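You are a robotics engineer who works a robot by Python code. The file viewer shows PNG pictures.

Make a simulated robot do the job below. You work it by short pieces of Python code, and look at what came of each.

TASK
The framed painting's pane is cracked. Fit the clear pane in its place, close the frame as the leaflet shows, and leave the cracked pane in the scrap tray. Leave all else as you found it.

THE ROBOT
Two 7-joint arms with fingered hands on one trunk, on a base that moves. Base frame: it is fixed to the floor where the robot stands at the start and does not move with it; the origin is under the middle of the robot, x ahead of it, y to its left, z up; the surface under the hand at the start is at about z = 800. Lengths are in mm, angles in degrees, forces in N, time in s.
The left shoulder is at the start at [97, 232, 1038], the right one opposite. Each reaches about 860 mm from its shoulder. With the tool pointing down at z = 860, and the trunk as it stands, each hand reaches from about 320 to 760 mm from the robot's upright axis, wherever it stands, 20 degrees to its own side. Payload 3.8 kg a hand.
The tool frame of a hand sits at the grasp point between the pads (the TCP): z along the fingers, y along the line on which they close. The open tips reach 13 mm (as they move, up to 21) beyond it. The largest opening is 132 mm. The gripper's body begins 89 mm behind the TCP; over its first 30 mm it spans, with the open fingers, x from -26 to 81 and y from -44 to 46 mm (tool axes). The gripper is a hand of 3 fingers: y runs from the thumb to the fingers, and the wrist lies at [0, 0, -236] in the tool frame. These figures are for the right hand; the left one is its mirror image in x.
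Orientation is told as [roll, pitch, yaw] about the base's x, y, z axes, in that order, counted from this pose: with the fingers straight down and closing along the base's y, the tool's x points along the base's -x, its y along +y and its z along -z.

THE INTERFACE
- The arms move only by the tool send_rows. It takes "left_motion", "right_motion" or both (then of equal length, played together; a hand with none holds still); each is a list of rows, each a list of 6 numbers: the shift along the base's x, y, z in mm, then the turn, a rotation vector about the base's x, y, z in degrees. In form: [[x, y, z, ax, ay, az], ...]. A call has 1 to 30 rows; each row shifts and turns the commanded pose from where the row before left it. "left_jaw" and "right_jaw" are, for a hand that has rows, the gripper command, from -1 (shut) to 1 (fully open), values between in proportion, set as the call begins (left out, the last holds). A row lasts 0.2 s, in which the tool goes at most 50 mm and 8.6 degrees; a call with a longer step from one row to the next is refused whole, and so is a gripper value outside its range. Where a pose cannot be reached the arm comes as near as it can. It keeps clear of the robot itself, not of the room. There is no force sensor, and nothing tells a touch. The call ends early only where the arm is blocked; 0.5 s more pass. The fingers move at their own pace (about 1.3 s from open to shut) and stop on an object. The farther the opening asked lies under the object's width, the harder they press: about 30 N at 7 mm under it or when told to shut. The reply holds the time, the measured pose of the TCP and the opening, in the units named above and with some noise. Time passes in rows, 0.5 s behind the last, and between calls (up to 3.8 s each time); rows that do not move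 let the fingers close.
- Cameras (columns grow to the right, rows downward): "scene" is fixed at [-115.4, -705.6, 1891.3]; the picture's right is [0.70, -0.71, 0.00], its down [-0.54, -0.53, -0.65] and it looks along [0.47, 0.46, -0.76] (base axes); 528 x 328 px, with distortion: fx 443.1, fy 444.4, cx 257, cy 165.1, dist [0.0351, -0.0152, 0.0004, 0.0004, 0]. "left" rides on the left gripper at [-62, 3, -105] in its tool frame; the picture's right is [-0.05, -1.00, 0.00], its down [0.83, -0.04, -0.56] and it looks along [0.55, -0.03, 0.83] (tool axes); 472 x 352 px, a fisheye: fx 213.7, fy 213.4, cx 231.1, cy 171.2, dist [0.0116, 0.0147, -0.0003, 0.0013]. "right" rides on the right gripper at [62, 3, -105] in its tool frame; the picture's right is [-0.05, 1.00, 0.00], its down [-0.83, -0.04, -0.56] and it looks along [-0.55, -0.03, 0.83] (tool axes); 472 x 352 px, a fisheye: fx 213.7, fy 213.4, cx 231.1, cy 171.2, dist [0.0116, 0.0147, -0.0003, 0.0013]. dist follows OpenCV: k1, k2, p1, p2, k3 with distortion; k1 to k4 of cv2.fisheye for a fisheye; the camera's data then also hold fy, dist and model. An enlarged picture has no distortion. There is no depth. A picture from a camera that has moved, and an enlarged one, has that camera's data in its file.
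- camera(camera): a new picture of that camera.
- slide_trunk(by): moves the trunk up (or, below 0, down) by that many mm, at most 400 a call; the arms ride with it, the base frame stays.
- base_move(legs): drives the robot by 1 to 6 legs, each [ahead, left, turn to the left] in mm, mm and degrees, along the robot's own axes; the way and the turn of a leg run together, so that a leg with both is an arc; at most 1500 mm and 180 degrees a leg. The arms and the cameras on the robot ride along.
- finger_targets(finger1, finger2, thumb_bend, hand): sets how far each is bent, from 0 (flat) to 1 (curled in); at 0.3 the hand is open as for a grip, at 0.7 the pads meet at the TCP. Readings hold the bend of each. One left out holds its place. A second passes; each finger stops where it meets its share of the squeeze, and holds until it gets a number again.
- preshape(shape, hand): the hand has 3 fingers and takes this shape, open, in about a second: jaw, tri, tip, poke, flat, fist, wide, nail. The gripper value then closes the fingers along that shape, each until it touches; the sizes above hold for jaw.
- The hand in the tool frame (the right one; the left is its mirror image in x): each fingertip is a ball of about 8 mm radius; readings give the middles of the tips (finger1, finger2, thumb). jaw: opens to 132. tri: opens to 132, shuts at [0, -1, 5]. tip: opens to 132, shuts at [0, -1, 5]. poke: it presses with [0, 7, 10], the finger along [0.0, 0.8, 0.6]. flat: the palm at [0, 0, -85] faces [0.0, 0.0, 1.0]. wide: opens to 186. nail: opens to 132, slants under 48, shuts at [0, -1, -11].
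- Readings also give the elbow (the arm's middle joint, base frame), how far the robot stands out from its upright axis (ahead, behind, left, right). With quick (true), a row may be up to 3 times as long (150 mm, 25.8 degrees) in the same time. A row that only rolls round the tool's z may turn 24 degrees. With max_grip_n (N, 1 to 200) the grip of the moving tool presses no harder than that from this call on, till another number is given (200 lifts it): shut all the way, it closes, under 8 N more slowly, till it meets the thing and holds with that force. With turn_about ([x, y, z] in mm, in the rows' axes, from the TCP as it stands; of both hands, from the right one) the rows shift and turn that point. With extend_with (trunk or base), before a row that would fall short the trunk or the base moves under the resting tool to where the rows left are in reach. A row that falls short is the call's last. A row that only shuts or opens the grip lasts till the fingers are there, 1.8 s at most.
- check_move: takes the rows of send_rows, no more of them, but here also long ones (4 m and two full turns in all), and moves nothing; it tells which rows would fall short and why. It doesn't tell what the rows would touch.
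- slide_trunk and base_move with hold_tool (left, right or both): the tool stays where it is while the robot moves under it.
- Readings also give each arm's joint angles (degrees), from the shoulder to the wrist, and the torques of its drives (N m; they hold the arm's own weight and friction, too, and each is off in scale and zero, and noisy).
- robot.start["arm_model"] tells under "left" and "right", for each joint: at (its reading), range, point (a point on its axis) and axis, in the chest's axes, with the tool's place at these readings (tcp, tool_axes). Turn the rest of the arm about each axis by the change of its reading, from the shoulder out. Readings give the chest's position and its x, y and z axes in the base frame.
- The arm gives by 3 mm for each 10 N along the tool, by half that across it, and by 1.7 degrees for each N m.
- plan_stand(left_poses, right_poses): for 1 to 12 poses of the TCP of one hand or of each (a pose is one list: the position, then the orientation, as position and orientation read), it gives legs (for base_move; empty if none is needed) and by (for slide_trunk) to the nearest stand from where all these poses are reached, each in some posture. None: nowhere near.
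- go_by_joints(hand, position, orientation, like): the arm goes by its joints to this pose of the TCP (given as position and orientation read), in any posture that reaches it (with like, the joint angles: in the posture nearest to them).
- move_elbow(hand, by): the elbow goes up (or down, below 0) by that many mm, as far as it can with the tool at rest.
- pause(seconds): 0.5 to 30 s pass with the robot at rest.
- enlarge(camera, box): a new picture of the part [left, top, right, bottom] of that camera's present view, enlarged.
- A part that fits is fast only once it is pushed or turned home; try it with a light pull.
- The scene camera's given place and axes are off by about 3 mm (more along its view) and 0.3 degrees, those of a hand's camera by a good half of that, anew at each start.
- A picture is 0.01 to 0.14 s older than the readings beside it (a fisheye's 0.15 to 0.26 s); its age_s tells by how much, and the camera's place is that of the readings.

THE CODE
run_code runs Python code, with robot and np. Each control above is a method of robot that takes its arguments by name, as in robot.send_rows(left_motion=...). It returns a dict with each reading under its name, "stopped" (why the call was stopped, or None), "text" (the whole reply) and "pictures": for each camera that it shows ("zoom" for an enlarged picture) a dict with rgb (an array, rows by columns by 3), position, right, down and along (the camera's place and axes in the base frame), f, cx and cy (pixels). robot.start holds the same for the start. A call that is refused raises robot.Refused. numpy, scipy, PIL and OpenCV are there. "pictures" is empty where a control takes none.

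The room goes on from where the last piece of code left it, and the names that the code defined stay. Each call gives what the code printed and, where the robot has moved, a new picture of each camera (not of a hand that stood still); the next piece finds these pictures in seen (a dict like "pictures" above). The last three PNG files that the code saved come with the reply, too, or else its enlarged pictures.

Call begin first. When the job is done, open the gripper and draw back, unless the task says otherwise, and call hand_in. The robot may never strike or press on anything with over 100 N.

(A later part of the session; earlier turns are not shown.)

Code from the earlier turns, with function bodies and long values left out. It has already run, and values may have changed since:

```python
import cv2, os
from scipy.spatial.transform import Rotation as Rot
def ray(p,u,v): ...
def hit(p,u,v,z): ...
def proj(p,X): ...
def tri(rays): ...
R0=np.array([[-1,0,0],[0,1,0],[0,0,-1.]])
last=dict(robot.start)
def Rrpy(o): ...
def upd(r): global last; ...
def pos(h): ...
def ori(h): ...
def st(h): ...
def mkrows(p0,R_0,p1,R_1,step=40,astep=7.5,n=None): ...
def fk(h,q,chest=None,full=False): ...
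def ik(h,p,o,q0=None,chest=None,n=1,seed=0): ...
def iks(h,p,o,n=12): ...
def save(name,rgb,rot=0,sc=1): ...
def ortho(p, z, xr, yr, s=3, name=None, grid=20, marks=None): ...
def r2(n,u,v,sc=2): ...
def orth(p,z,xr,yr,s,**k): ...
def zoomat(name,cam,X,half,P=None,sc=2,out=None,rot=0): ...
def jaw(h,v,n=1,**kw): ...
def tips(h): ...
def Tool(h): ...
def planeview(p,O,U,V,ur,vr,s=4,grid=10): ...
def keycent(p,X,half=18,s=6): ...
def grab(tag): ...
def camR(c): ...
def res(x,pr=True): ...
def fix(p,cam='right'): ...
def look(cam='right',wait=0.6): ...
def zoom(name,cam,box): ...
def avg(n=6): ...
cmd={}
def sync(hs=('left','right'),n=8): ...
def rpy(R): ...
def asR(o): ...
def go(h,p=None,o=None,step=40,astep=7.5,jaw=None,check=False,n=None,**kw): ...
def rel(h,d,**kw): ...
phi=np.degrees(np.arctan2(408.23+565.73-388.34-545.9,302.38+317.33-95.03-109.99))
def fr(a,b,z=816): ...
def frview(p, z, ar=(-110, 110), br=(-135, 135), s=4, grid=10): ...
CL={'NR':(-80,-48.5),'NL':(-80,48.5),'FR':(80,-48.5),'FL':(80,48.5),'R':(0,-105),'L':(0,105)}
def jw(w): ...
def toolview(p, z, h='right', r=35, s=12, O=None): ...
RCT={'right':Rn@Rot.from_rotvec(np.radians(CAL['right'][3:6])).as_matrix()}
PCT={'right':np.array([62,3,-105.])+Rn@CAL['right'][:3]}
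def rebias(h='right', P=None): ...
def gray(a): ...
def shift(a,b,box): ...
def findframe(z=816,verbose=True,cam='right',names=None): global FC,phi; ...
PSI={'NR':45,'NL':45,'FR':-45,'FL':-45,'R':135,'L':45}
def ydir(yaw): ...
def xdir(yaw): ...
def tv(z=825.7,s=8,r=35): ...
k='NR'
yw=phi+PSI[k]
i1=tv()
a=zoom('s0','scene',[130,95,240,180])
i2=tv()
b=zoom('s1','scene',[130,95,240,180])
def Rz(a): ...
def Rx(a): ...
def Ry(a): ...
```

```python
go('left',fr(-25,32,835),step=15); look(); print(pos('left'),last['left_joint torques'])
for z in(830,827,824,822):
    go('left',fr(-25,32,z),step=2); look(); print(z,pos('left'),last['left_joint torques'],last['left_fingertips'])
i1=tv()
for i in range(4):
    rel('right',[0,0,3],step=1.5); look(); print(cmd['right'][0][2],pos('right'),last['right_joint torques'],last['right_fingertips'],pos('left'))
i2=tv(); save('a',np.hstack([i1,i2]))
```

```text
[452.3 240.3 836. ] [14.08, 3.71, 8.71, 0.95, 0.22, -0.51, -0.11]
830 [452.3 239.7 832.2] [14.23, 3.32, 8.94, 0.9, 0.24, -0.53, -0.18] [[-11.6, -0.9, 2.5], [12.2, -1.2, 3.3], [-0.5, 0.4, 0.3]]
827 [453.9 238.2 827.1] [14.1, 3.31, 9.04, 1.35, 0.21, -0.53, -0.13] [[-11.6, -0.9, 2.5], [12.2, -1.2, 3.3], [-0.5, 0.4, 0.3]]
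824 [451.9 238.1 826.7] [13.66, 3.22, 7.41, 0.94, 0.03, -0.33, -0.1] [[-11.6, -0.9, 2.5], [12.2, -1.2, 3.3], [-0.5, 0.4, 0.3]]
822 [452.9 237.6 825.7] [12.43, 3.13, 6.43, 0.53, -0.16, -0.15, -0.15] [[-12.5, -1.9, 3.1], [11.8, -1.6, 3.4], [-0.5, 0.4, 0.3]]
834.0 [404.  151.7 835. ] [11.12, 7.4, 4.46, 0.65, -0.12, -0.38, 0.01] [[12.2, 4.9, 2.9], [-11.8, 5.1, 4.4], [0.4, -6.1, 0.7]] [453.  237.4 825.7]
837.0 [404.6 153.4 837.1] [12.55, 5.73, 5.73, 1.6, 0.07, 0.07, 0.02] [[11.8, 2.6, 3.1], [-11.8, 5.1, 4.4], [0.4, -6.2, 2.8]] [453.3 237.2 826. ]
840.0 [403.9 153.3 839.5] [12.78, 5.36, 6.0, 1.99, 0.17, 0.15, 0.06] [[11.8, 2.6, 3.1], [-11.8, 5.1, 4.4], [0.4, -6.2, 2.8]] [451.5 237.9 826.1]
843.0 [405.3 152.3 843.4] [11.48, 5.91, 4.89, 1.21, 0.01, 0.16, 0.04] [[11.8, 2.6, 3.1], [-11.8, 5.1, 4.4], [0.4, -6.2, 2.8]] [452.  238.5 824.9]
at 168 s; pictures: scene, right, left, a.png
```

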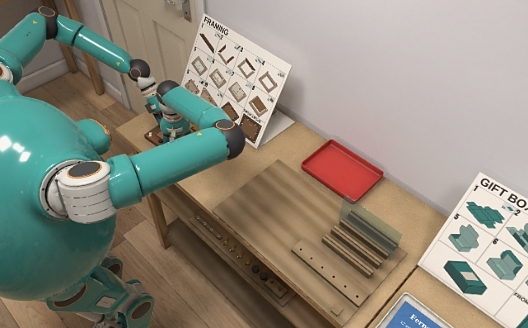

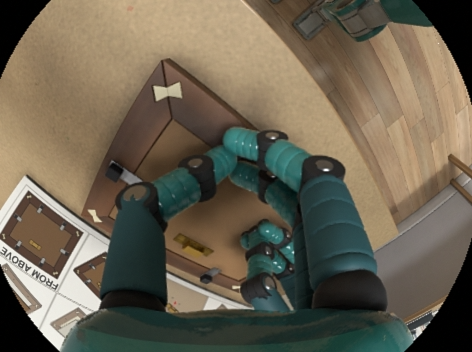

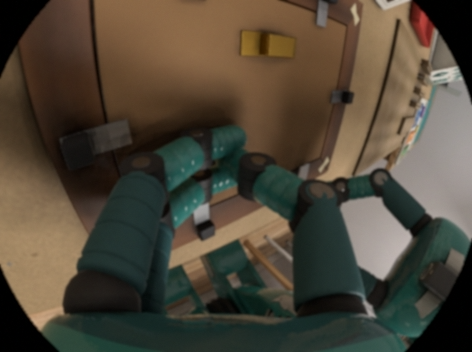

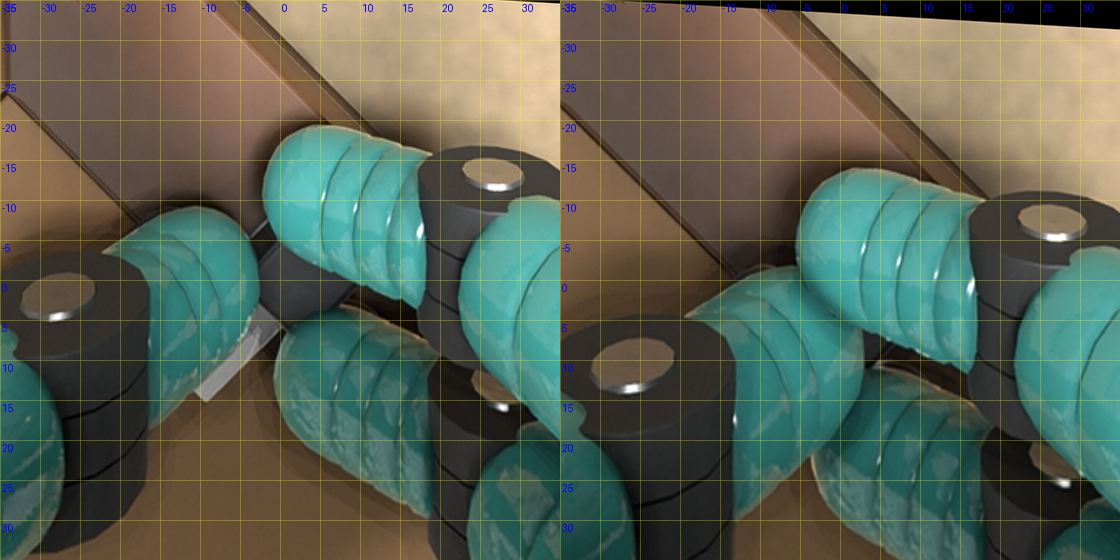

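```python
rel('right',[0,0,20],step=10); jaw('right',1)
go('right',fr(-80,-110,850),[0,-35,phi+75],check=True)
go('right',fr(-80,-110,870),[0,-20,phi+75])
go('right',fr(-80,-100,845),[0,-40,phi+90]); st('right')
P=look(); a=zoomat('k1','right',fr(*CL['NR'],821),22,P,out='a',rot=180)
im=planeview(a,fr(-80,-54,816),fr(1,0)-fr(0,0),[0,0,-1],(-20,30),(-18,8),20,2); save('b',im)
```

```text
every row is in reach
right [405.3 102.7 845. ] [ -0.4 -39.7  93.9] w 132.1 J [68.1, 59.3, -71.6, 110.0, 97.3, -44.3, -130.4] elb [268.6, -302.1, 1098.7]
at 175 s; pictures: scene, right, a.png, b.png
```

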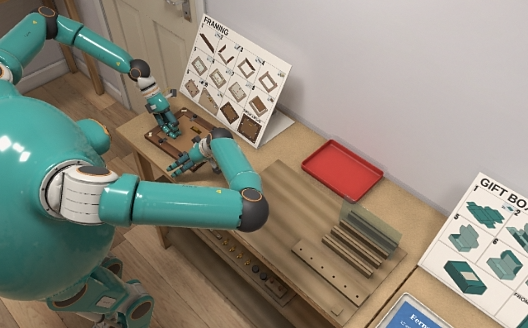

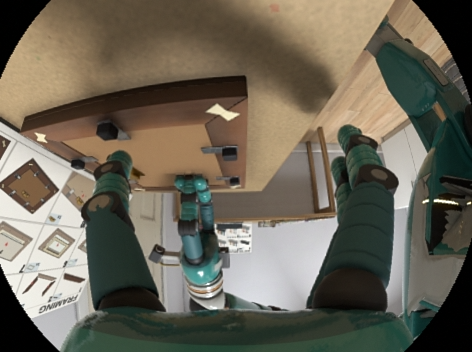

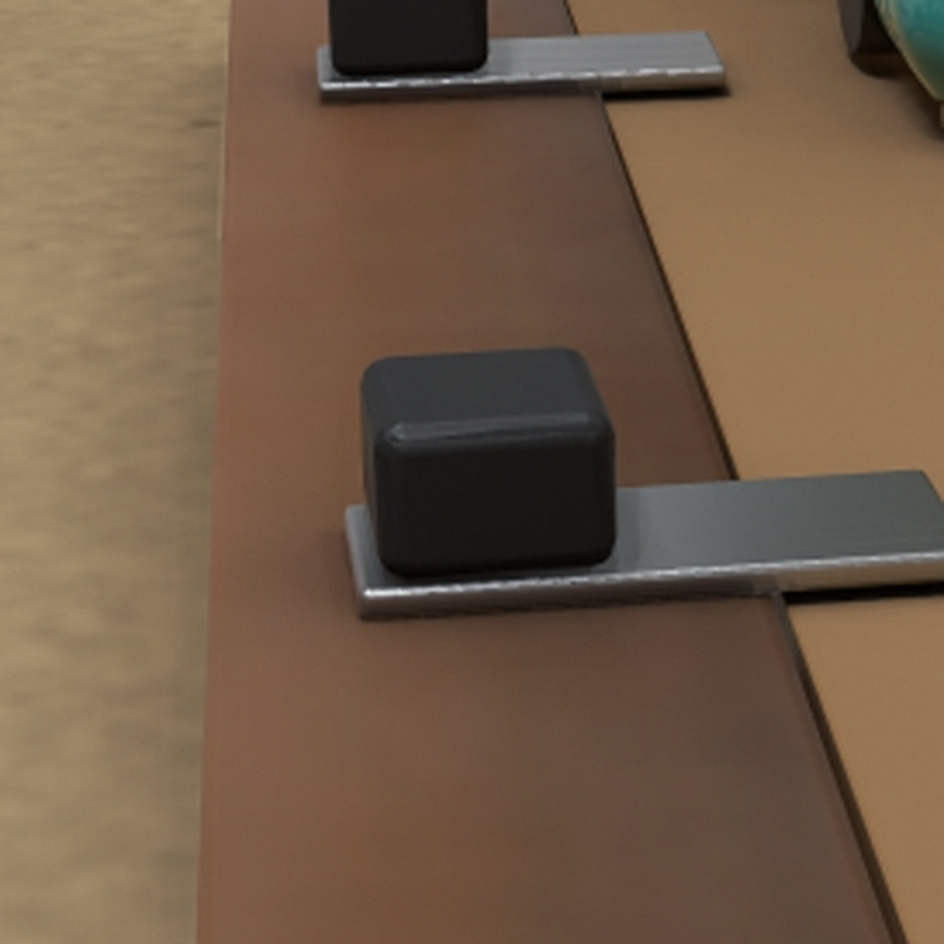

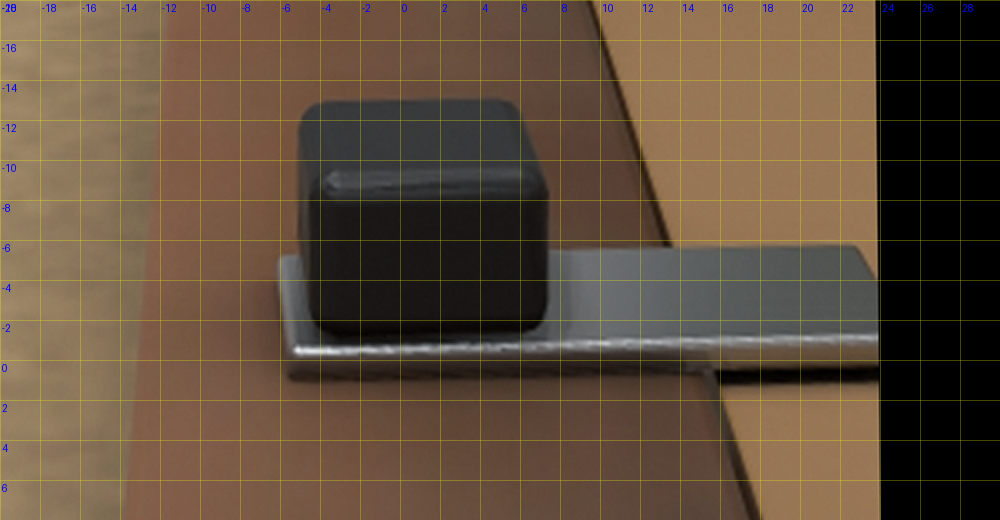

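```python
rel('left',[0,0,40],step=15)
go('right',fr(-60,-130,850),[0,-45,phi+85])
go('left',fr(-25,0,860),[0,0,phi+90],check=True)
go('left',fr(-25,0,860),[0,0,phi+90],jaw=jw(12)); go('left',fr(-25,0,834),step=10); 
ims=[]
for z in (833,829):
    go('left',fr(-25,0,z),step=2); P=look(); print(z,pos('left'),last['left_fingertips'])
    a=zoomat('k1','right',fr(-25,-6,828),36,P)
    ims.append(planeview(a,fr(-25,0,816),fr(1,0)-fr(0,0),[0,0,-1],(-35,35),(-35,10),14,5))
save('a',np.vstack(ims))
```

```text
every row is in reach
833 [454.4 207.5 832.6] [[-12.0, 13.2, 5.0], [12.0, 13.8, 4.8], [0.7, -15.2, 4.3]]
829 [455.1 207.2 829.1] [[-12.0, 13.2, 5.0], [12.4, 14.7, 4.6], [0.7, -15.2, 4.3]]
at 186 s; pictures: scene, right, left, a.png
```

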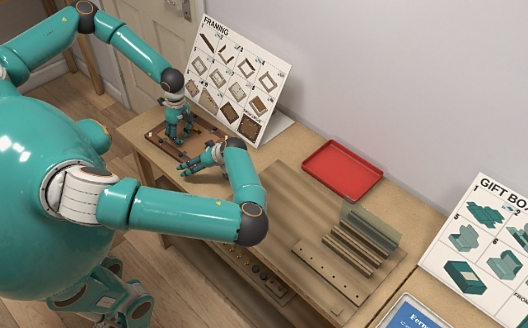

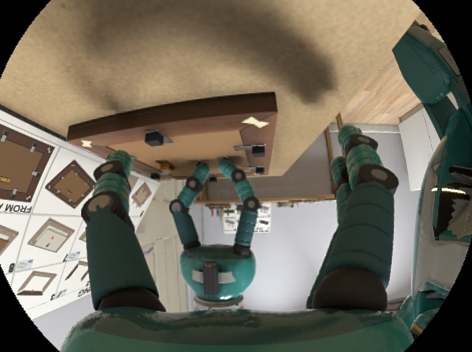

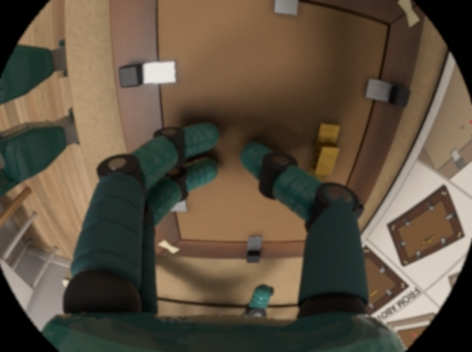

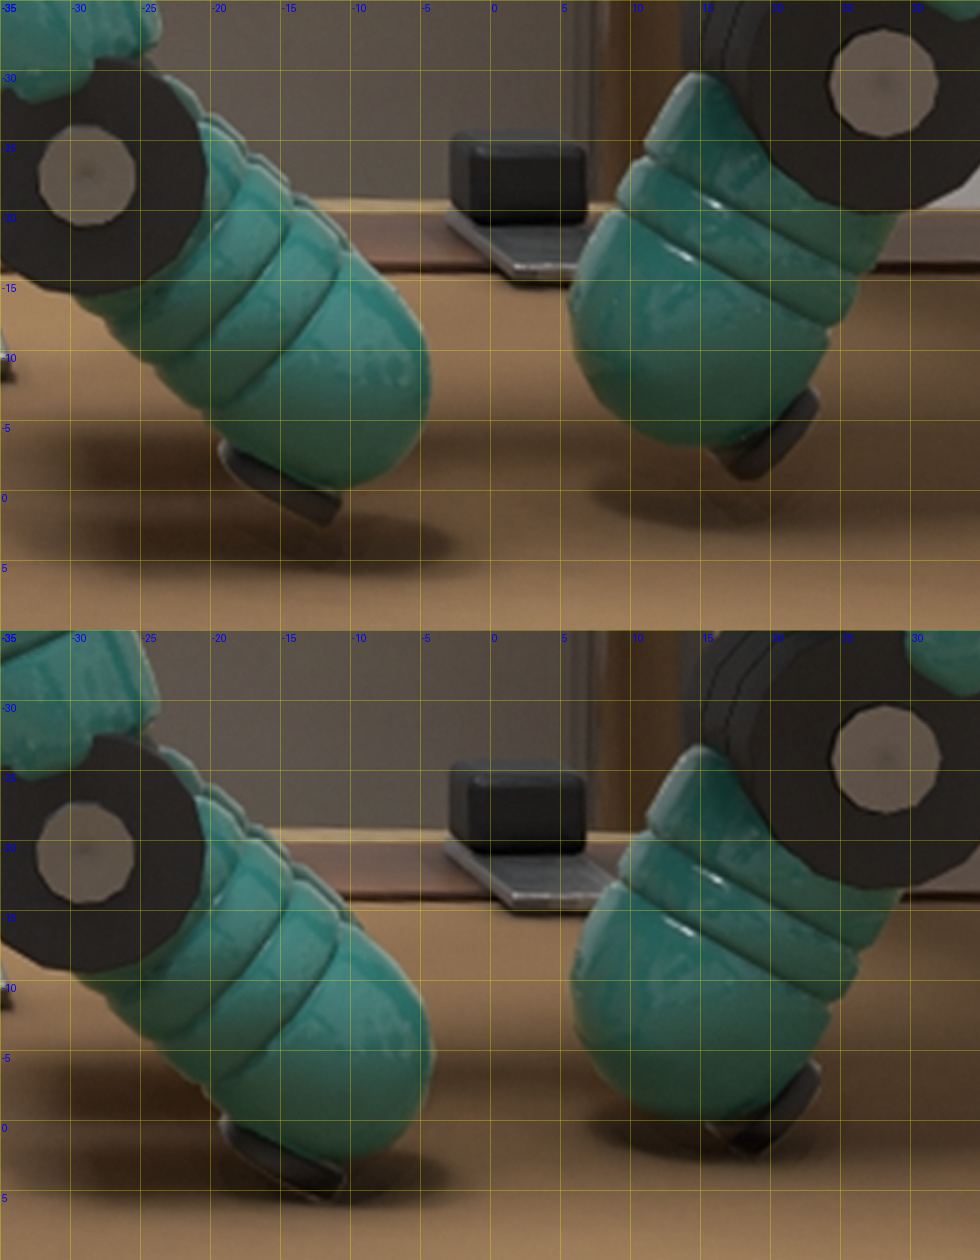

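```python
go('left',fr(-25,0,850),step=10); upd(robot.preshape(shape='nail',hand='left')); jaw('left',jw(25)); tips('left')
ims=[]
for w,z in ((25,817),(12,817),(5,817)):
    jaw('left',jw(w)); go('left',fr(-25,0,z),step=6); P=look(); print(z,pos('left'),last['left_width'],last['left_fingertips'])
    a=zoomat('k1','right',fr(-25,-6,828),44,P)
    ims.append(planeview(a,fr(-25,0,816),fr(1,0)-fr(0,0),[0,0,-1],(-45,45),(-30,10),12,5))
save('a',np.vstack(ims))
```

```text
left nail w 23.3 bend [0.68, 0.68, 0.52] [[-12.8, 20.0, -10.9], [11.8, 19.7, -11.1], [-0.2, -20.9, -12.2]]
817 [453.9 206.2 816.5] 24.2 [[-12.8, 20.0, -10.9], [11.5, 20.5, -9.8], [-0.2, -21.7, -12.1]]
817 [454.  206.2 816.5] 11.1 [[-12.1, 14.1, -10.8], [12.4, 14.3, -11.2], [0.9, -14.8, -12.0]]
817 [454.  206.2 816.5] 4.9 [[-11.6, 9.8, -10.9], [11.5, 9.5, -11.4], [0.4, -11.6, -12.3]]
at 197 s; pictures: scene, left, a.png
```

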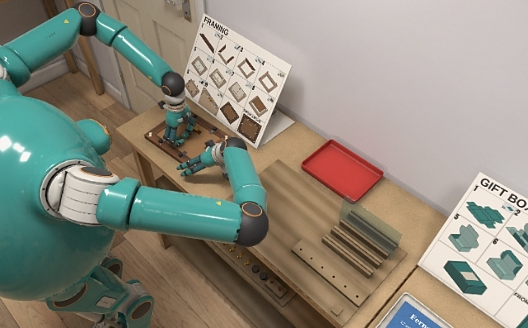

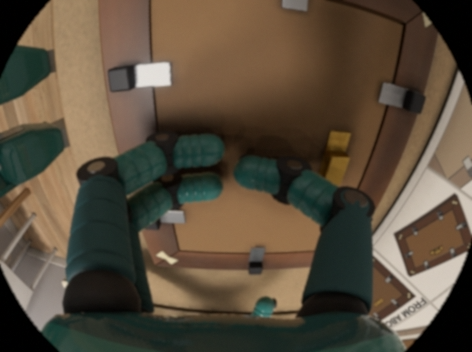

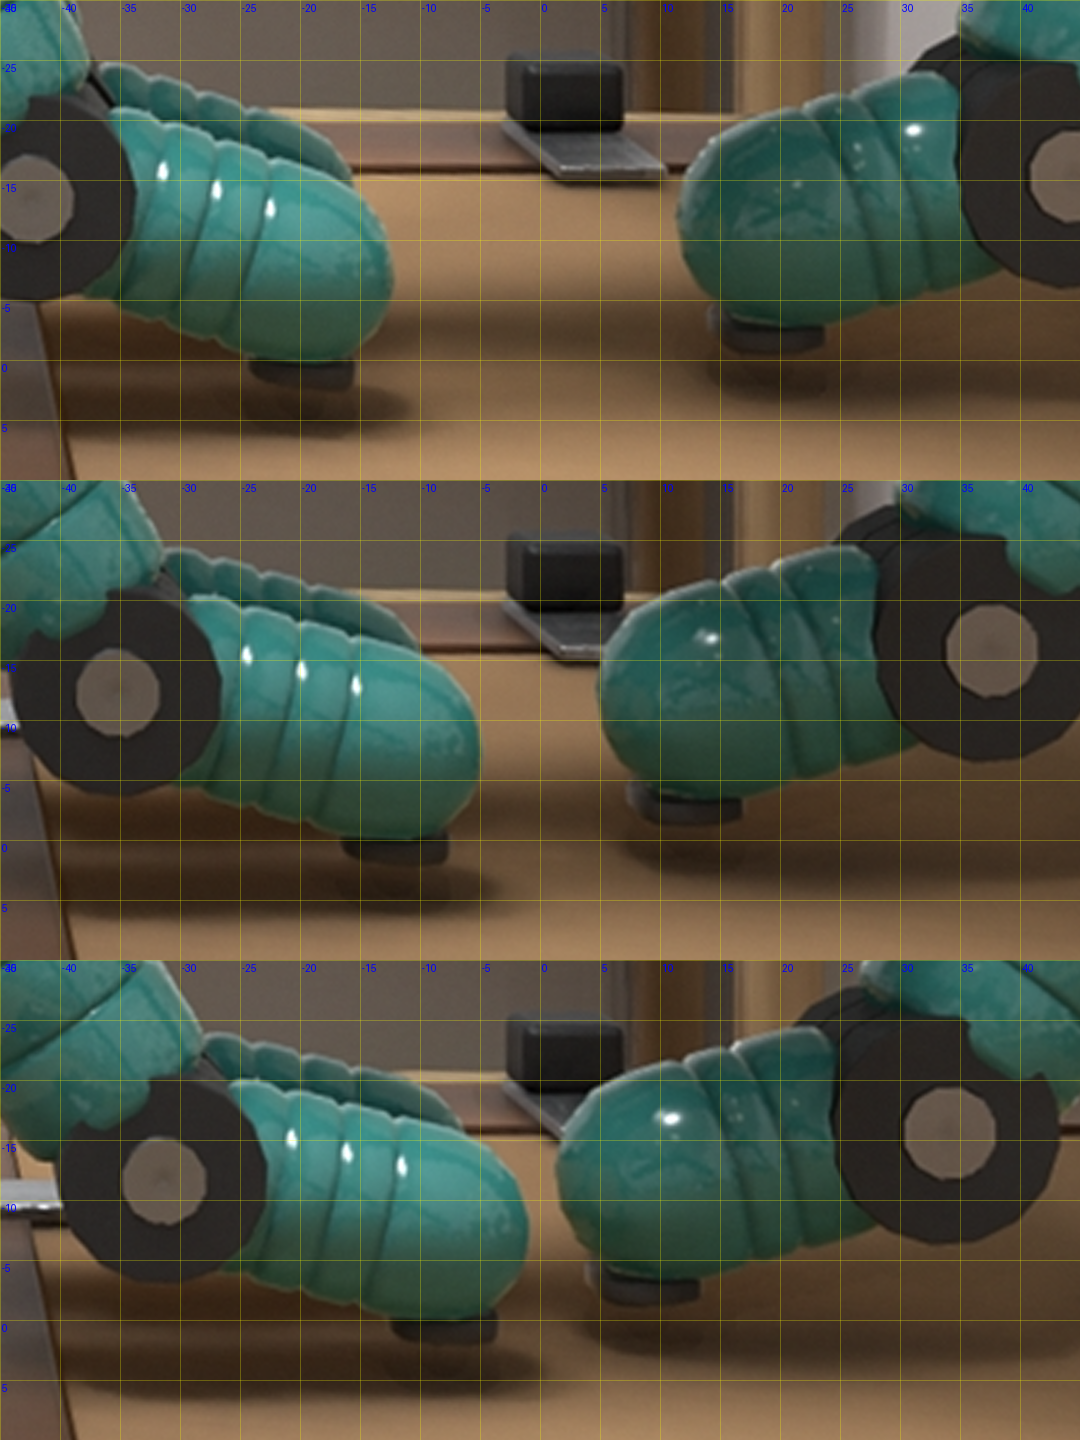

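```python
go('left',fr(-25,0,860),step=15); upd(robot.preshape(shape='jaw',hand='left')); jaw('left',-1)
go('left',fr(-25,120,900),[-35,0,phi])
go('right',fr(-70,-120,900),[0,-20,phi+60]); go('right',[400,150,905],[0,0,20]); findframe()
def lefthold(a,b,o,z=822):
    go('left',fr(a,b,865),o); go('left',fr(a,b,832),step=15); go('left',fr(a,b,z),step=3)
lefthold(-25,32,[-35,0,phi])
k='NR'; yw=phi+PSI[k]; Rg=Rz(yw)@Rx(2)
go('right',fr(*CL[k],860)-3*ydir(yw),Rg,jaw=jw(26))
go('right',fr(*CL[k],836)-3*ydir(yw),step=10); look(); i1=tv()
go('right',fr(*CL[k],829)-3*ydir(yw),step=3); look(); st('right'); i2=tv()
save('a',np.hstack([i1,i2]))
```

```text
NR [409.05  96.47 816.  ] 149
NL [380.14 303.15 816.  ] 2
FR [567.97 107.86 816.  ] 149
FL [553.76 316.73 816.  ] 152
frame [481.57 206.49] 3.95 n 3 scale 1.007
right [406.3 150.8 830.9] [ 1.9  0.2 49. ] w 25.6 J [89.2, 32.7, -82.7, 98.0, 82.2, -77.8, -54.9] elb [356.8, -141.8, 1131.4]
at 219 s; pictures: scene, right, left, a.png
```

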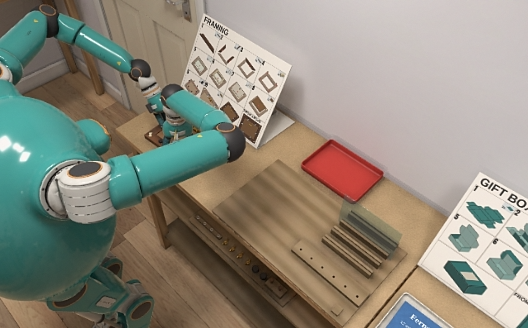

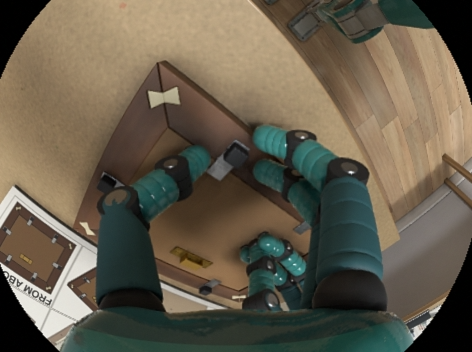

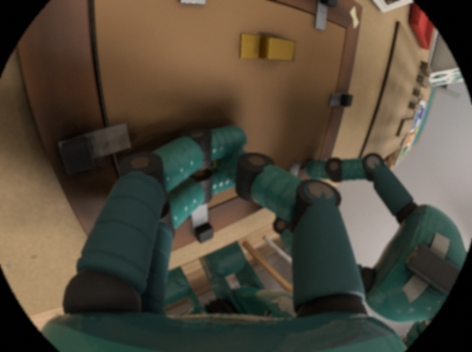

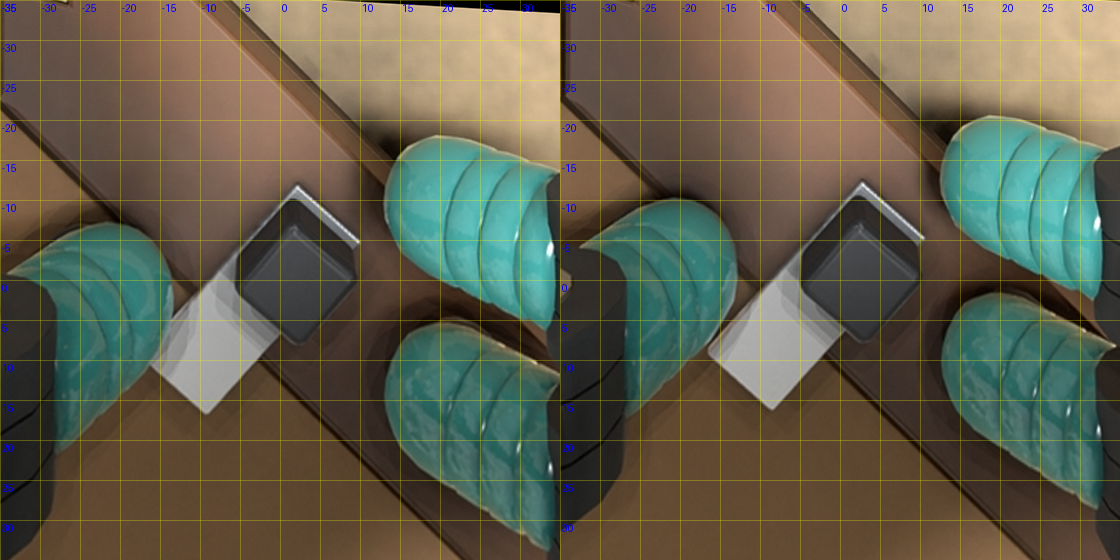

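```python
jaw('right',-1,max_grip_n=200); print(pos('right'),last['right_joint torques'],last['right_fingertips'])
for i in range(4):
    rel('right',[0,0,3],step=3); print(cmd['right'][0][2],pos('right'),last['right_joint torques'],last['right_fingertips'],pos('left'),last['left_joint torques'])
look(); i2=tv(); save('a',i2)
```

```text
[406.9 150.5 830.6] [11.1, 6.5, 3.87, 0.8, 0.31, -1.09, 0.39] [[10.9, 6.4, 4.1], [-11.8, 5.0, 3.8], [-0.2, -18.8, 3.9]]
832.0 [405.4 151.8 833.2] [11.85, 6.22, 5.09, 1.55, 0.1, 0.07, 0.07] [[11.6, 4.3, 4.0], [-12.0, 1.9, 3.3], [-0.2, -15.5, 1.6]] [454.9 235.6 825.5] [11.64, 2.92, 5.89, 0.86, -0.04, -0.05, -0.11]
835.0 [405.3 150.6 834.7] [12.28, 6.02, 5.49, 1.38, 0.01, 0.5, 0.03] [[11.6, 4.3, 4.0], [-12.0, 1.9, 3.3], [-0.2, -15.5, 1.6]] [455.2 236.9 824.6] [11.97, 2.83, 5.67, 0.76, -0.05, -0.08, -0.13]
838.0 [407.2 149.9 836.9] [11.3, 6.28, 4.81, 1.0, 0.04, 0.22, 0.02] [[11.6, 4.3, 4.0], [-12.0, 1.9, 3.3], [-0.2, -15.5, 1.6]] [455.2 236.9 824.6] [11.78, 3.03, 5.77, 0.59, -0.08, 0.01, -0.12]
841.0 [406.7 150.2 839.3] [11.63, 6.23, 4.98, 1.33, 0.08, 0.1, 0.05] [[11.6, 4.3, 4.0], [-12.0, 1.9, 3.3], [-0.2, -15.5, 1.6]] [455.2 237.  824.6] [11.66, 2.42, 5.99, 0.36, -0.05, -0.05, -0.15]
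at 225 s; pictures: scene, right, a.png
```

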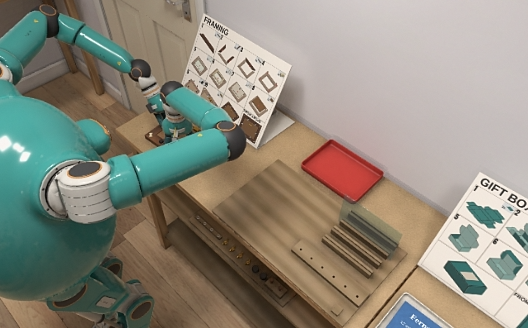

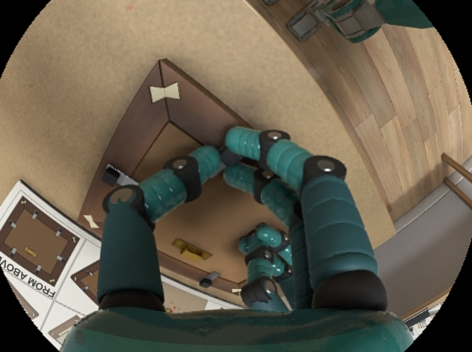

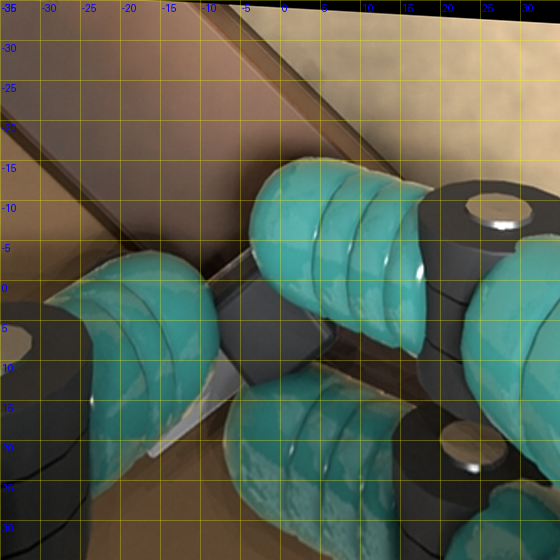

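```python
rel('right',[0,0,25],step=5); P=look(); tips('right')
a=zoom('t','right',[181,105,281,205]); save('a',a['rgb'],0,2)
b=zoomat('t2','left',cmd['right'][0]+[0,0,-12],30,out='b')
```

```text
right jaw w 9.1 bend [0.72, 0.73, 0.64] [[11.6, 4.3, 4.0], [-12.0, 1.9, 3.3], [-0.2, -15.5, 1.6]]
at 227 s; pictures: scene, right, a.png, b.png
```

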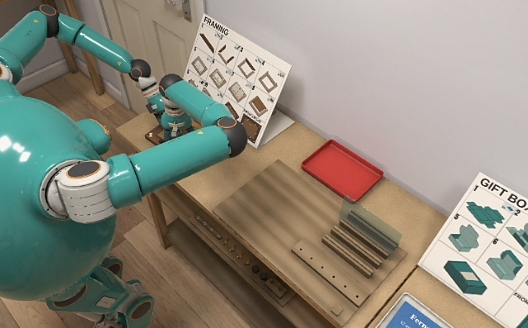

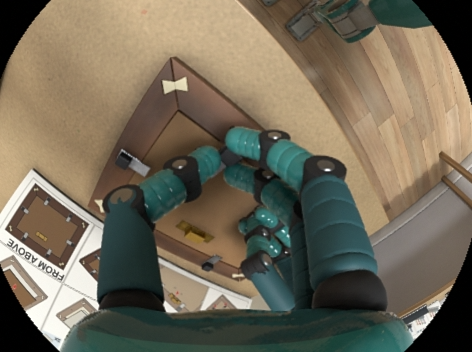

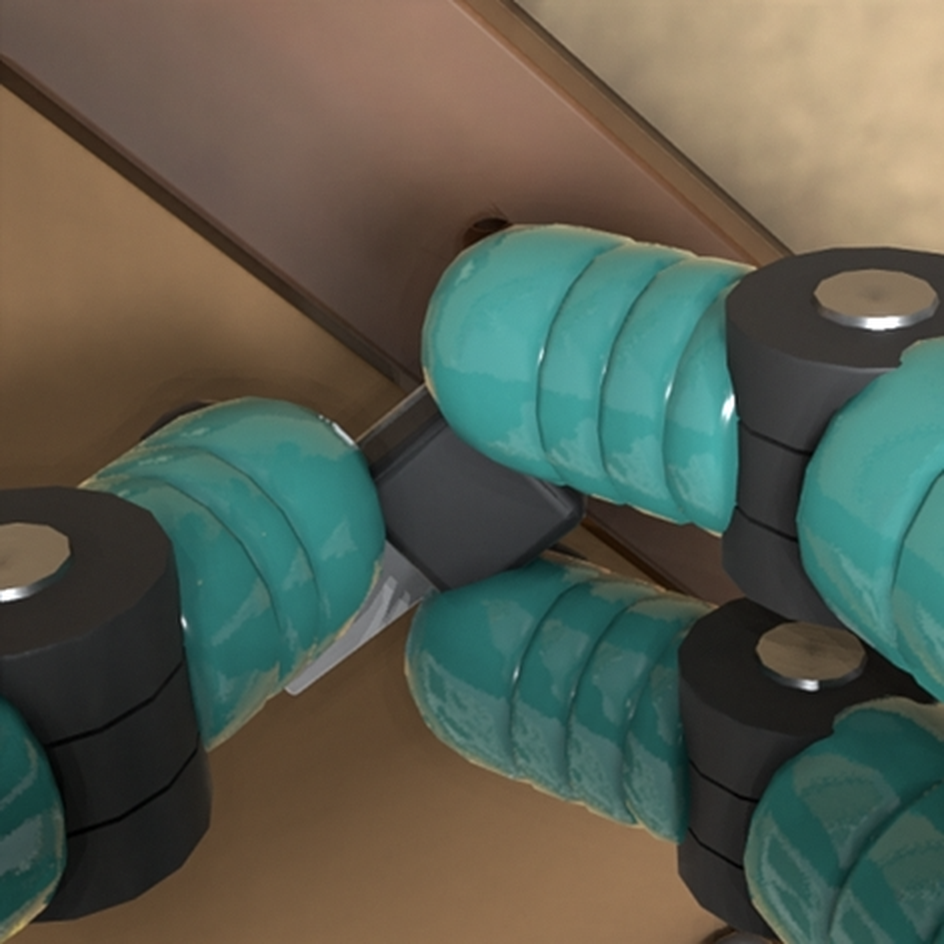

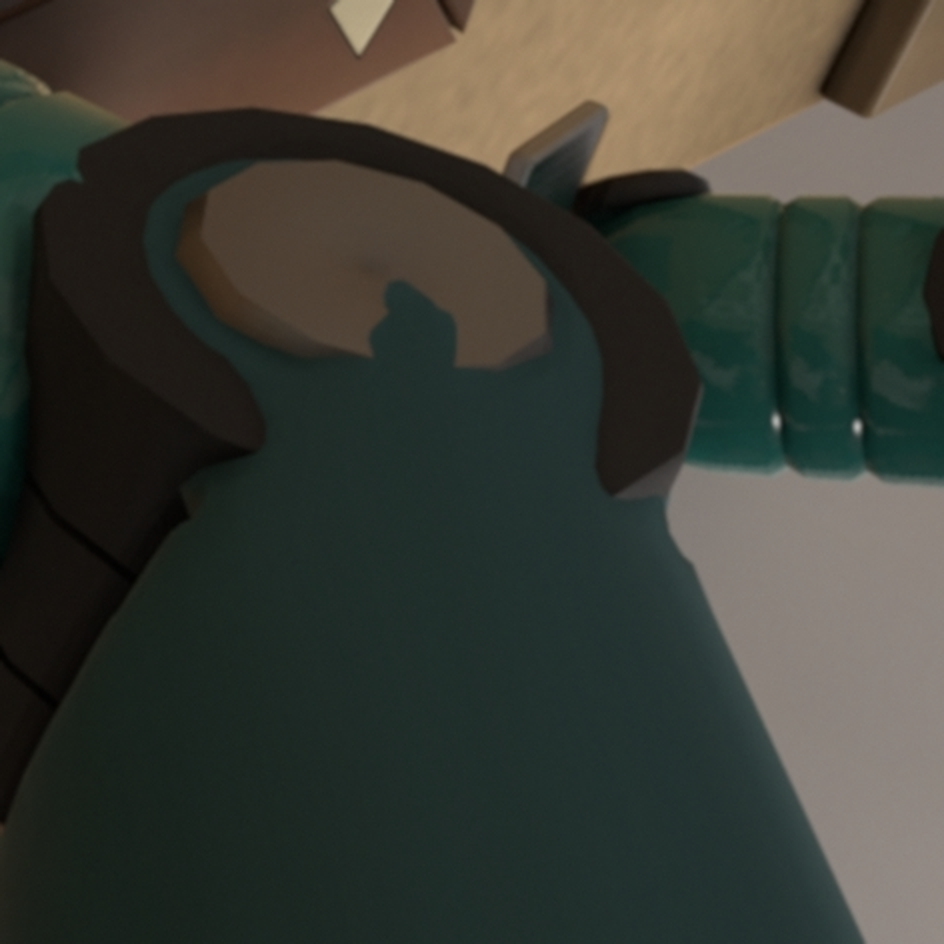

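```python
rel('left',[0,10,50],step=15); go('right',[420,60,900]); 
go('left',[430,250,920],[0,20,45],jaw=1); go('left',[420,160,890],[0,45,90],check=True); go('left',[420,160,890],[0,45,90]); st('left')
PL=look('left'); b=zoomat('t2','left',cmd['right'][0]+[0,0,-12],26,PL,out='b',rot=180)
tips('right')
```

```text
every row is in reach
left [420.7 158.4 890.6] [ 0.1 44.8 89.9] w 131.5 J [98.4, 58.0, -104.6, 110.2, -53.4, 20.1, 39.5] elb [315.7, 560.1, 1213.9]
right jaw w 7.7 bend [0.72, 0.73, 0.65] [[12.0, 3.7, 4.0], [-12.2, 1.6, 3.1], [0.4, -16.0, 3.3]]
at 233 s; pictures: scene, right, left, b.png
```

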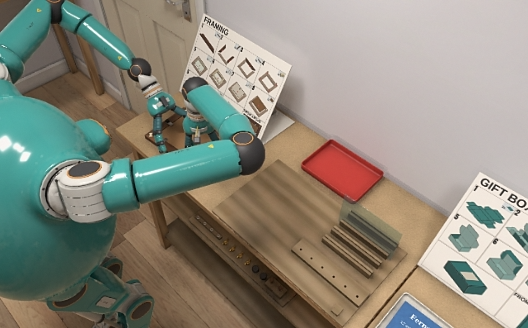

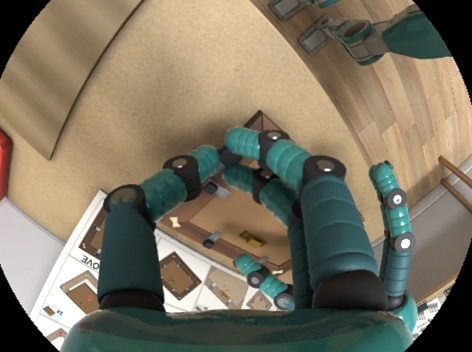

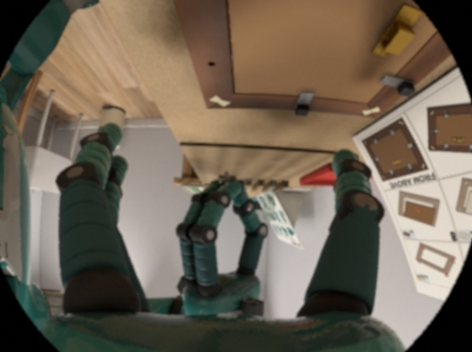

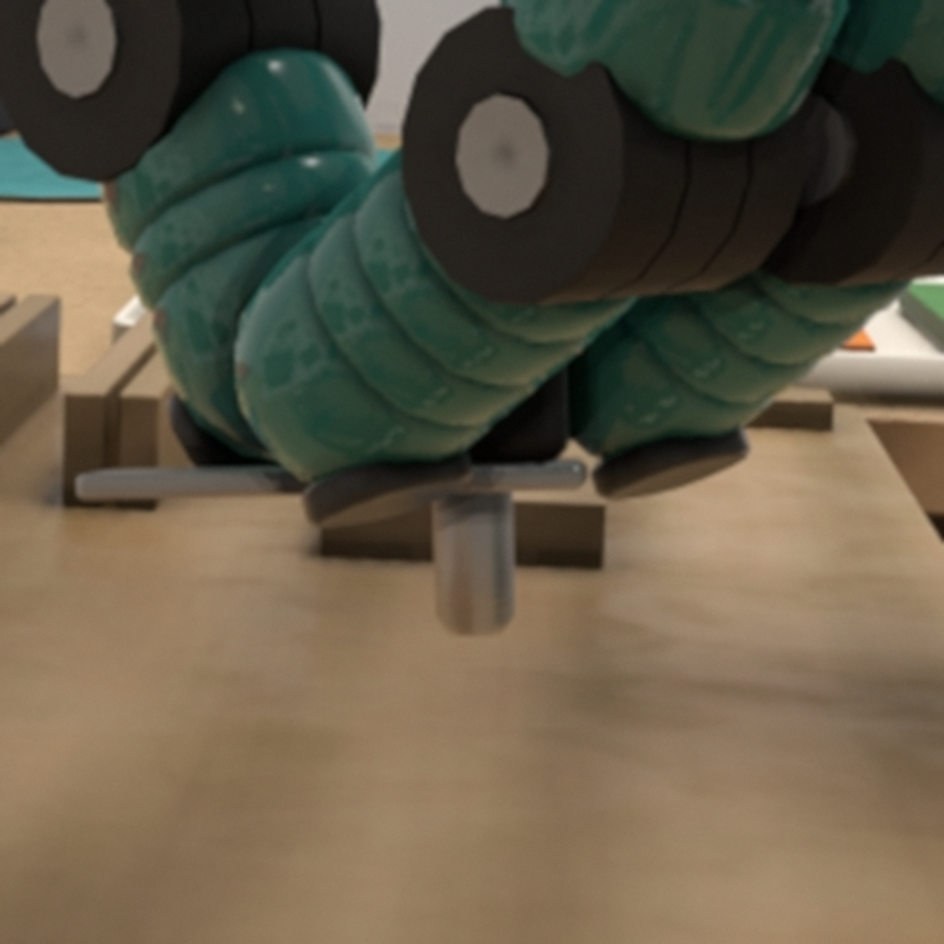

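```python
def toolpose(P,h='right'):
    Tm=camR(P)@RCT[h].T; O=np.array(P['position'])-Tm@PCT[h]
    return (O+pos(h)+cmd[h][0])/3,Tm
def sideview(s=12):
    PR=look('right'); O,Tm=toolpose(PR); PL=look('left',0)
    b=zoomat('t2','left',O+[0,0,-14],26,PL)
    d=O-np.array(b['position']); d[2]=0; d/=np.linalg.norm(d); U=np.array([d[1],-d[0],0])
    return planeview(b,O,U,[0,0,-1],(-20,20),(0,32),s,2),U,Tm
ims=[]
for y_ in(49,-41,-131):
    go('right',None,Rz(y_)@Rx(2)); im,U,Tm=sideview(); ims.append(im); print(y_,'U in tool',Tm.T@U,'down in tool',Tm.T@np.array([0,0,-1]))
save('a',np.hstack(ims)); tips('right')
```

```text
49 U in tool [0.66 0.75 0.03] down in tool [-0.   -0.03  1.  ]
-41 U in tool [ 0.75 -0.66 -0.02] down in tool [-0.   -0.03  1.  ]
-131 U in tool [-0.66 -0.75 -0.03] down in tool [-0.   -0.03  1.  ]
right jaw w 8.6 bend [0.72, 0.73, 0.65] [[12.0, 3.7, 4.0], [-12.6, 2.1, 3.5], [0.4, -16.0, 3.3]]
at 241 s; pictures: scene, right, a.png
```

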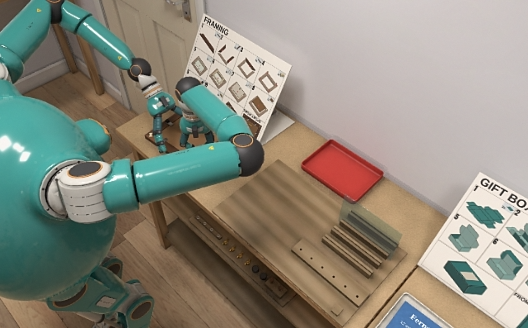

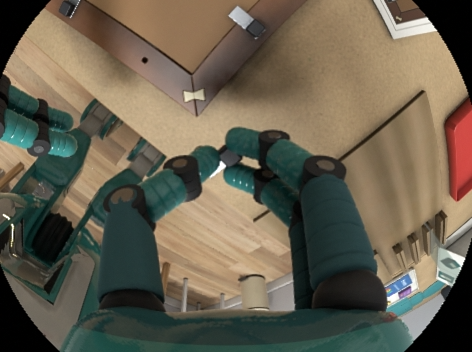

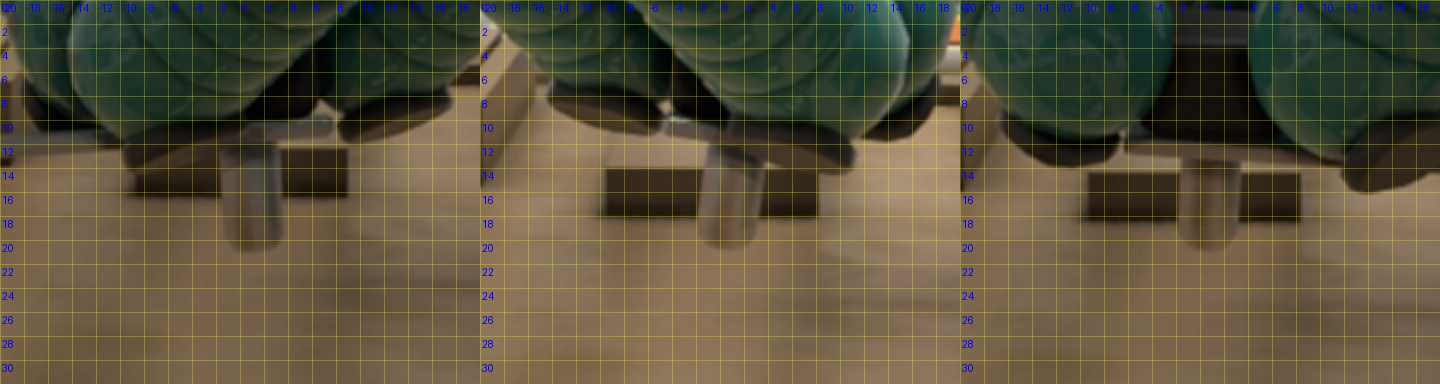

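```python
def align(dtool,yaw):
    # hand rotation (R with yaw) that brings tool direction dtool straight down
    d=np.array(dtool,float); d/=np.linalg.norm(d); w=Rz(yaw)@R0@d; t=np.array([0,0,-1.])
    ax=np.cross(w,t); return Rot.from_rotvec(ax/ (np.linalg.norm(ax)+1e-12)*np.arcsin(np.linalg.norm(ax))).as_matrix()@Rz(yaw)
Rg=align([-0.057,0.087,1],50)
go('right',[420,20,910],[0,0,-40]); go('right',[400,-100,910],Rg)
go('right',[400,-470,900],check=True); go('right',[400,-470,900]); st('right')
HO=[np.array([417.5,-542+37.6*i,822.]) for i in range(6)]
def holecent(p,X,half=9,s=12):
    im=ortho(p,X[2],(X[0]-half,X[0]+half),(X[1]-half,X[1]+half),s=s).astype(float); g=im.mean(2)
    m=g<0.5*(np.median(g)+np.percentile(g,2))
    m=cv2.morphologyEx(m.astype(np.uint8),cv2.MORPH_CLOSE,np.ones((5,5)))
    cs,_=cv2.findContours(m,cv2.RETR_EXTERNAL,cv2.CHAIN_APPROX_NONE); best=None
    for c in cs:
        x,y,w,h=cv2.boundingRect(c)
        if x==0 or y==0 or x+w>=m.shape[1] or y+h>=m.shape[0]: continue
        c=cv2.convexHull(c); a=cv2.contourArea(c)
        if best is None or a>best[0]: best=(a,c)
    if best is None or best[0]<20: return None,0
    M=cv2.moments(best[1]); return np.array([X[0]+half-M['m01']/M['m00']/s,X[1]+half-M['m10']/M['m00']/s,X[2]]),2*np.sqrt(best[0]/np.pi)/s
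hobs={i:[] for i in range(6)}
def seeholes():
    P=look()
    for i,X in enumerate(HO):
        u,v=proj(P,X)[0]
        if not(25<u<447 and 25<v<290): continue
        a=zoom('t','right',[u-25,v-25,u+25,v+25]); c,d=holecent(a,X); print(i,c,round(d,1))
        if c is not None and 5<d<8: o=np.array(a['position']); hobs[i].append((o,(c-o)/np.linalg.norm(c-o)))
seeholes()
go('right',[470,-400,890],align([-0.057,0.087,1],0)); seeholes()
go('right',[460,-500,890]); seeholes()
for i in hobs:
    if len(hobs[i])>1: print(i,*tri(hobs[i]))
```

```text
every row is in reach
right [ 400.  -470.9  901.5] [-5.1  3.5 50. ] w 8.6 J [71.0, 100.5, -81.6, 82.2, 101.4, -66.5, -142.5] elb [116.9, -396.2, 1233.9]
0 [ 415.   -544.34  822.  ] 6.1
1 [ 415.53 -506.68  822.  ] 6.0
2 [ 416.94 -466.86  822.  ] 0.6
3 None 0
4 None 0
5 None 0
0 [ 414.96 -541.76  822.  ] 6.0
1 [ 415.39 -504.21  822.  ] 6.1
2 [ 415.75 -466.67  822.  ] 6.1
3 [ 416.21 -429.1   822.  ] 6.0
4 [ 416.68 -391.46  822.  ] 6.0
5 [ 417.07 -353.88  822.  ] 6.1
0 [ 414.66 -543.79  822.  ] 6.1
1 [ 415.11 -505.93  822.  ] 6.0
2 [ 415.52 -468.07  822.  ] 6.1
3 [ 416.01 -430.2   822.  ] 6.2
4 [ 416.47 -392.36  822.  ] 6.1
5 [ 416.96 -354.52  822.  ] 6.1
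0 [ 415.23 -544.63  819.21] [0.6861367838028306, 0.4142809249985299, 0.38256752523859927]
1 [ 415.69 -506.31  819.35] [0.7648010249024433, 0.40170994446556035, 0.40095335482008315]
2 [ 415.75 -467.8   819.44] [0.04871045356241732, 0.048710453562427716]
3 [ 416.21 -429.57  819.97] [0.045934522323759205, 0.04593452232362104]
4 [ 416.66 -391.49  820.34] [0.058582650288968016, 0.058582650289154554]
5 [ 417.08 -353.66  820.83] [0.02630201815445059, 0.026302018154393984]
at 254 s; pictures: scene, right, 471_zoom.png, 472_zoom.png, 473_zoom.png
```

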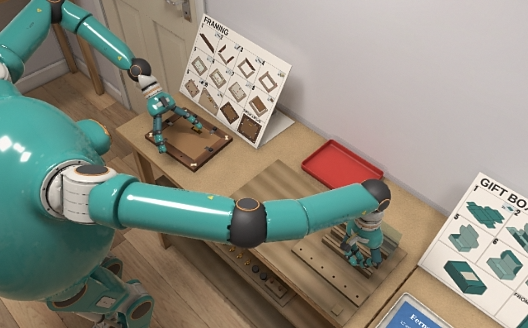

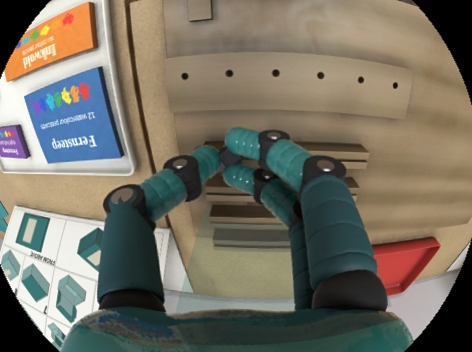

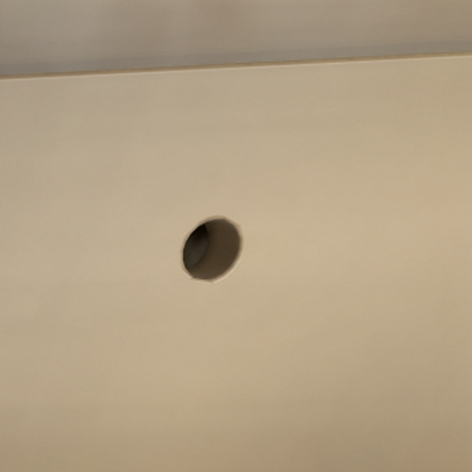

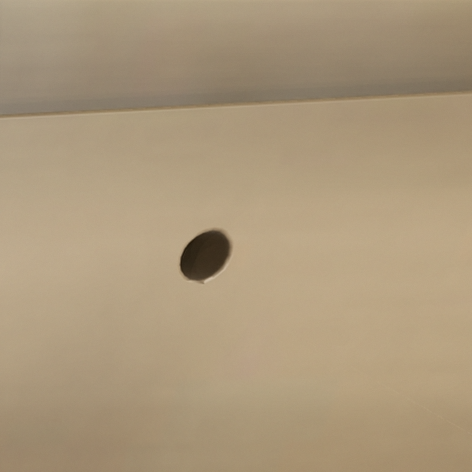

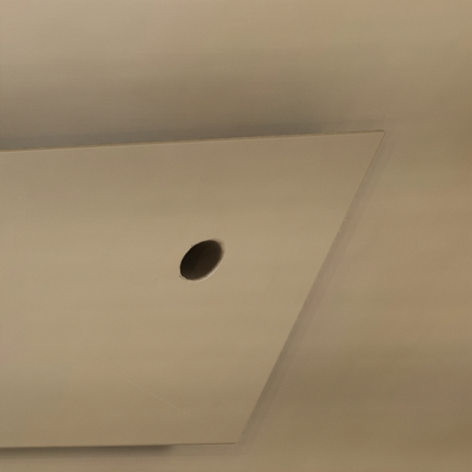

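```python
HO=[np.array([415.2+0.38*i,-544.2+38.05*i,820.]) for i in range(6)]
def locate(marks,verbose=False,wait=0.5,prior=1.0):
    """marks: list of (X,kind). returns the tool origin and axes in the marks' coordinates"""
    P=look('right',wait); Tm=camR(P)@RCT['right'].T; C=np.array(P['position']); rays=[]
    for X,kind in marks:
        u,v=proj(P,X)[0]
        if not(30<u<442 and 22<v<295): continue
        hb=22 if kind=='hole' else 45
        if kind=='key' and not(45<u<427 and 45<v): hb=int(min(u,472-u,v))
        a=zoom('t','right',[u-hb,v-hb,u+hb,v+hb])
        if kind=='hole': c,d=holecent(a,X,half=7); ok=c is not None and 5.6<d<6.7
        elif kind=='fhole': c,d=holecent(a,X,half=7); ok=c is not None and 4.4<d<6.2
        else: c,d=keycent(a,X,half=17); ok=c is not None and 140<d<162
        if verbose: print(kind,X,None if c is None else c-X,round(d,1))
        if ok and np.linalg.norm(c-X)<5: rays.append((X,(c-C)/np.linalg.norm(c-C),np.linalg.norm(c-C)))
    A=np.eye(3)/prior**2; b=A@C
    for X,d,L in rays:
        M=(np.eye(3)-np.outer(d,d))/(0.15*L/130)**2; A=A+M; b=b+M@X
    Cn=np.linalg.solve(A,b); e=[float(np.linalg.norm(np.cross(X-Cn,d))) for X,d,L in rays]
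    return Cn-Tm@PCT['right'],Tm,len(rays),(max(e) if e else 0)
def servo(tip,target,marks,tol=0.3,it=6,gain=0.8,zt=True):
    for i in range(it):
        O,Tm,n,e=locate(marks); err=np.array(target)-(O+Tm@tip); print('  err',err,'n',n,'res %.2f'%e,'cmd-O',cmd['right'][0]-O)
        if np.hypot(*err[:2])<tol and abs(err[2])<1.0: return err
        d=err*gain
        if not zt: d[2]=0
        rel('right',d)
    return err
tip=np.array([-0.2,0.3,21.5]); Rg=align([-0.057,0.087,1],-90)
go('right',[420,-500,900],Rg); st('right')
def tcp_for(tip,target,R): return np.array(target)-R@R0@tip
go('right',tcp_for(tip,HO[0]+[0,0,15],Rg),step=20)
SM=[(X,'hole') for X in HO]
print(locate(SM,True))
go('right',tcp_for(tip,HO[0]+[0,0,3],Rg),step=6)
servo(tip,HO[0]+[0,0,3],SM); tips('right')
```

```text
right [ 419.6 -500.7  901. ] [ -5.1   3.2 -90.1] w 8.3 J [74.4, 86.7, -83.0, 49.6, 112.6, -81.8, -23.0] elb [183.0, -373.4, 1196.9]
hole [ 415.2 -544.2  820. ] None 0
hole [ 415.58 -506.15  820.  ] [0.52 0.11 0.  ] 4.9
hole [ 415.96 -468.1   820.  ] [ 0.2  -0.55  0.  ] 6.1
(array([ 415.7 , -545.66,  856.16]), array([[-0.  ,  1.  , -0.09],
       [ 1.  ,  0.01,  0.05],
       [ 0.05, -0.09, -0.99]]), 1, 0.016094639403125808)
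!! off by [0.34 0.82 6.78]
  err [ 2.01  0.28 -6.35] n 1 res 0.03 cmd-O [ 1.89  0.25 -6.34]
!! off by [-1.67  2.6   7.16]
  err [ 1.3  -1.55 -1.77] n 1 res 0.01 cmd-O [ 2.8  -1.33 -6.85]
!! off by [-2.72  5.74  8.58]
  err [ 2.02 -2.31 -1.29] n 1 res 0.01 cmd-O [ 4.57 -3.34 -7.79]
!! off by [-4.13  5.59  8.41]
  err [ 0.61 -1.38 -0.83] n 1 res 0.02 cmd-O [ 4.88 -4.21 -8.37]
!! off by [-3.71  7.49  8.98]
  err [ 1.19 -2.34  0.63] n 1 res 0.01 cmd-O [ 5.99 -6.26 -7.57]
!! off by [-6.37  8.46  8.77]
  err [ 1.3  -2.16  0.54] n 1 res 0.01 cmd-O [ 7.05 -7.96 -7.16]
!! off by [-6.41  9.19  8.95]
right jaw w 8.3 bend [0.72, 0.73, 0.65] [[12.0, 3.7, 4.0], [-12.6, 2.1, 3.5], [-0.3, -14.8, 3.0]]
at 268 s; pictures: scene, right, 515_zoom.png, 516_zoom.png, 517_zoom.png
```

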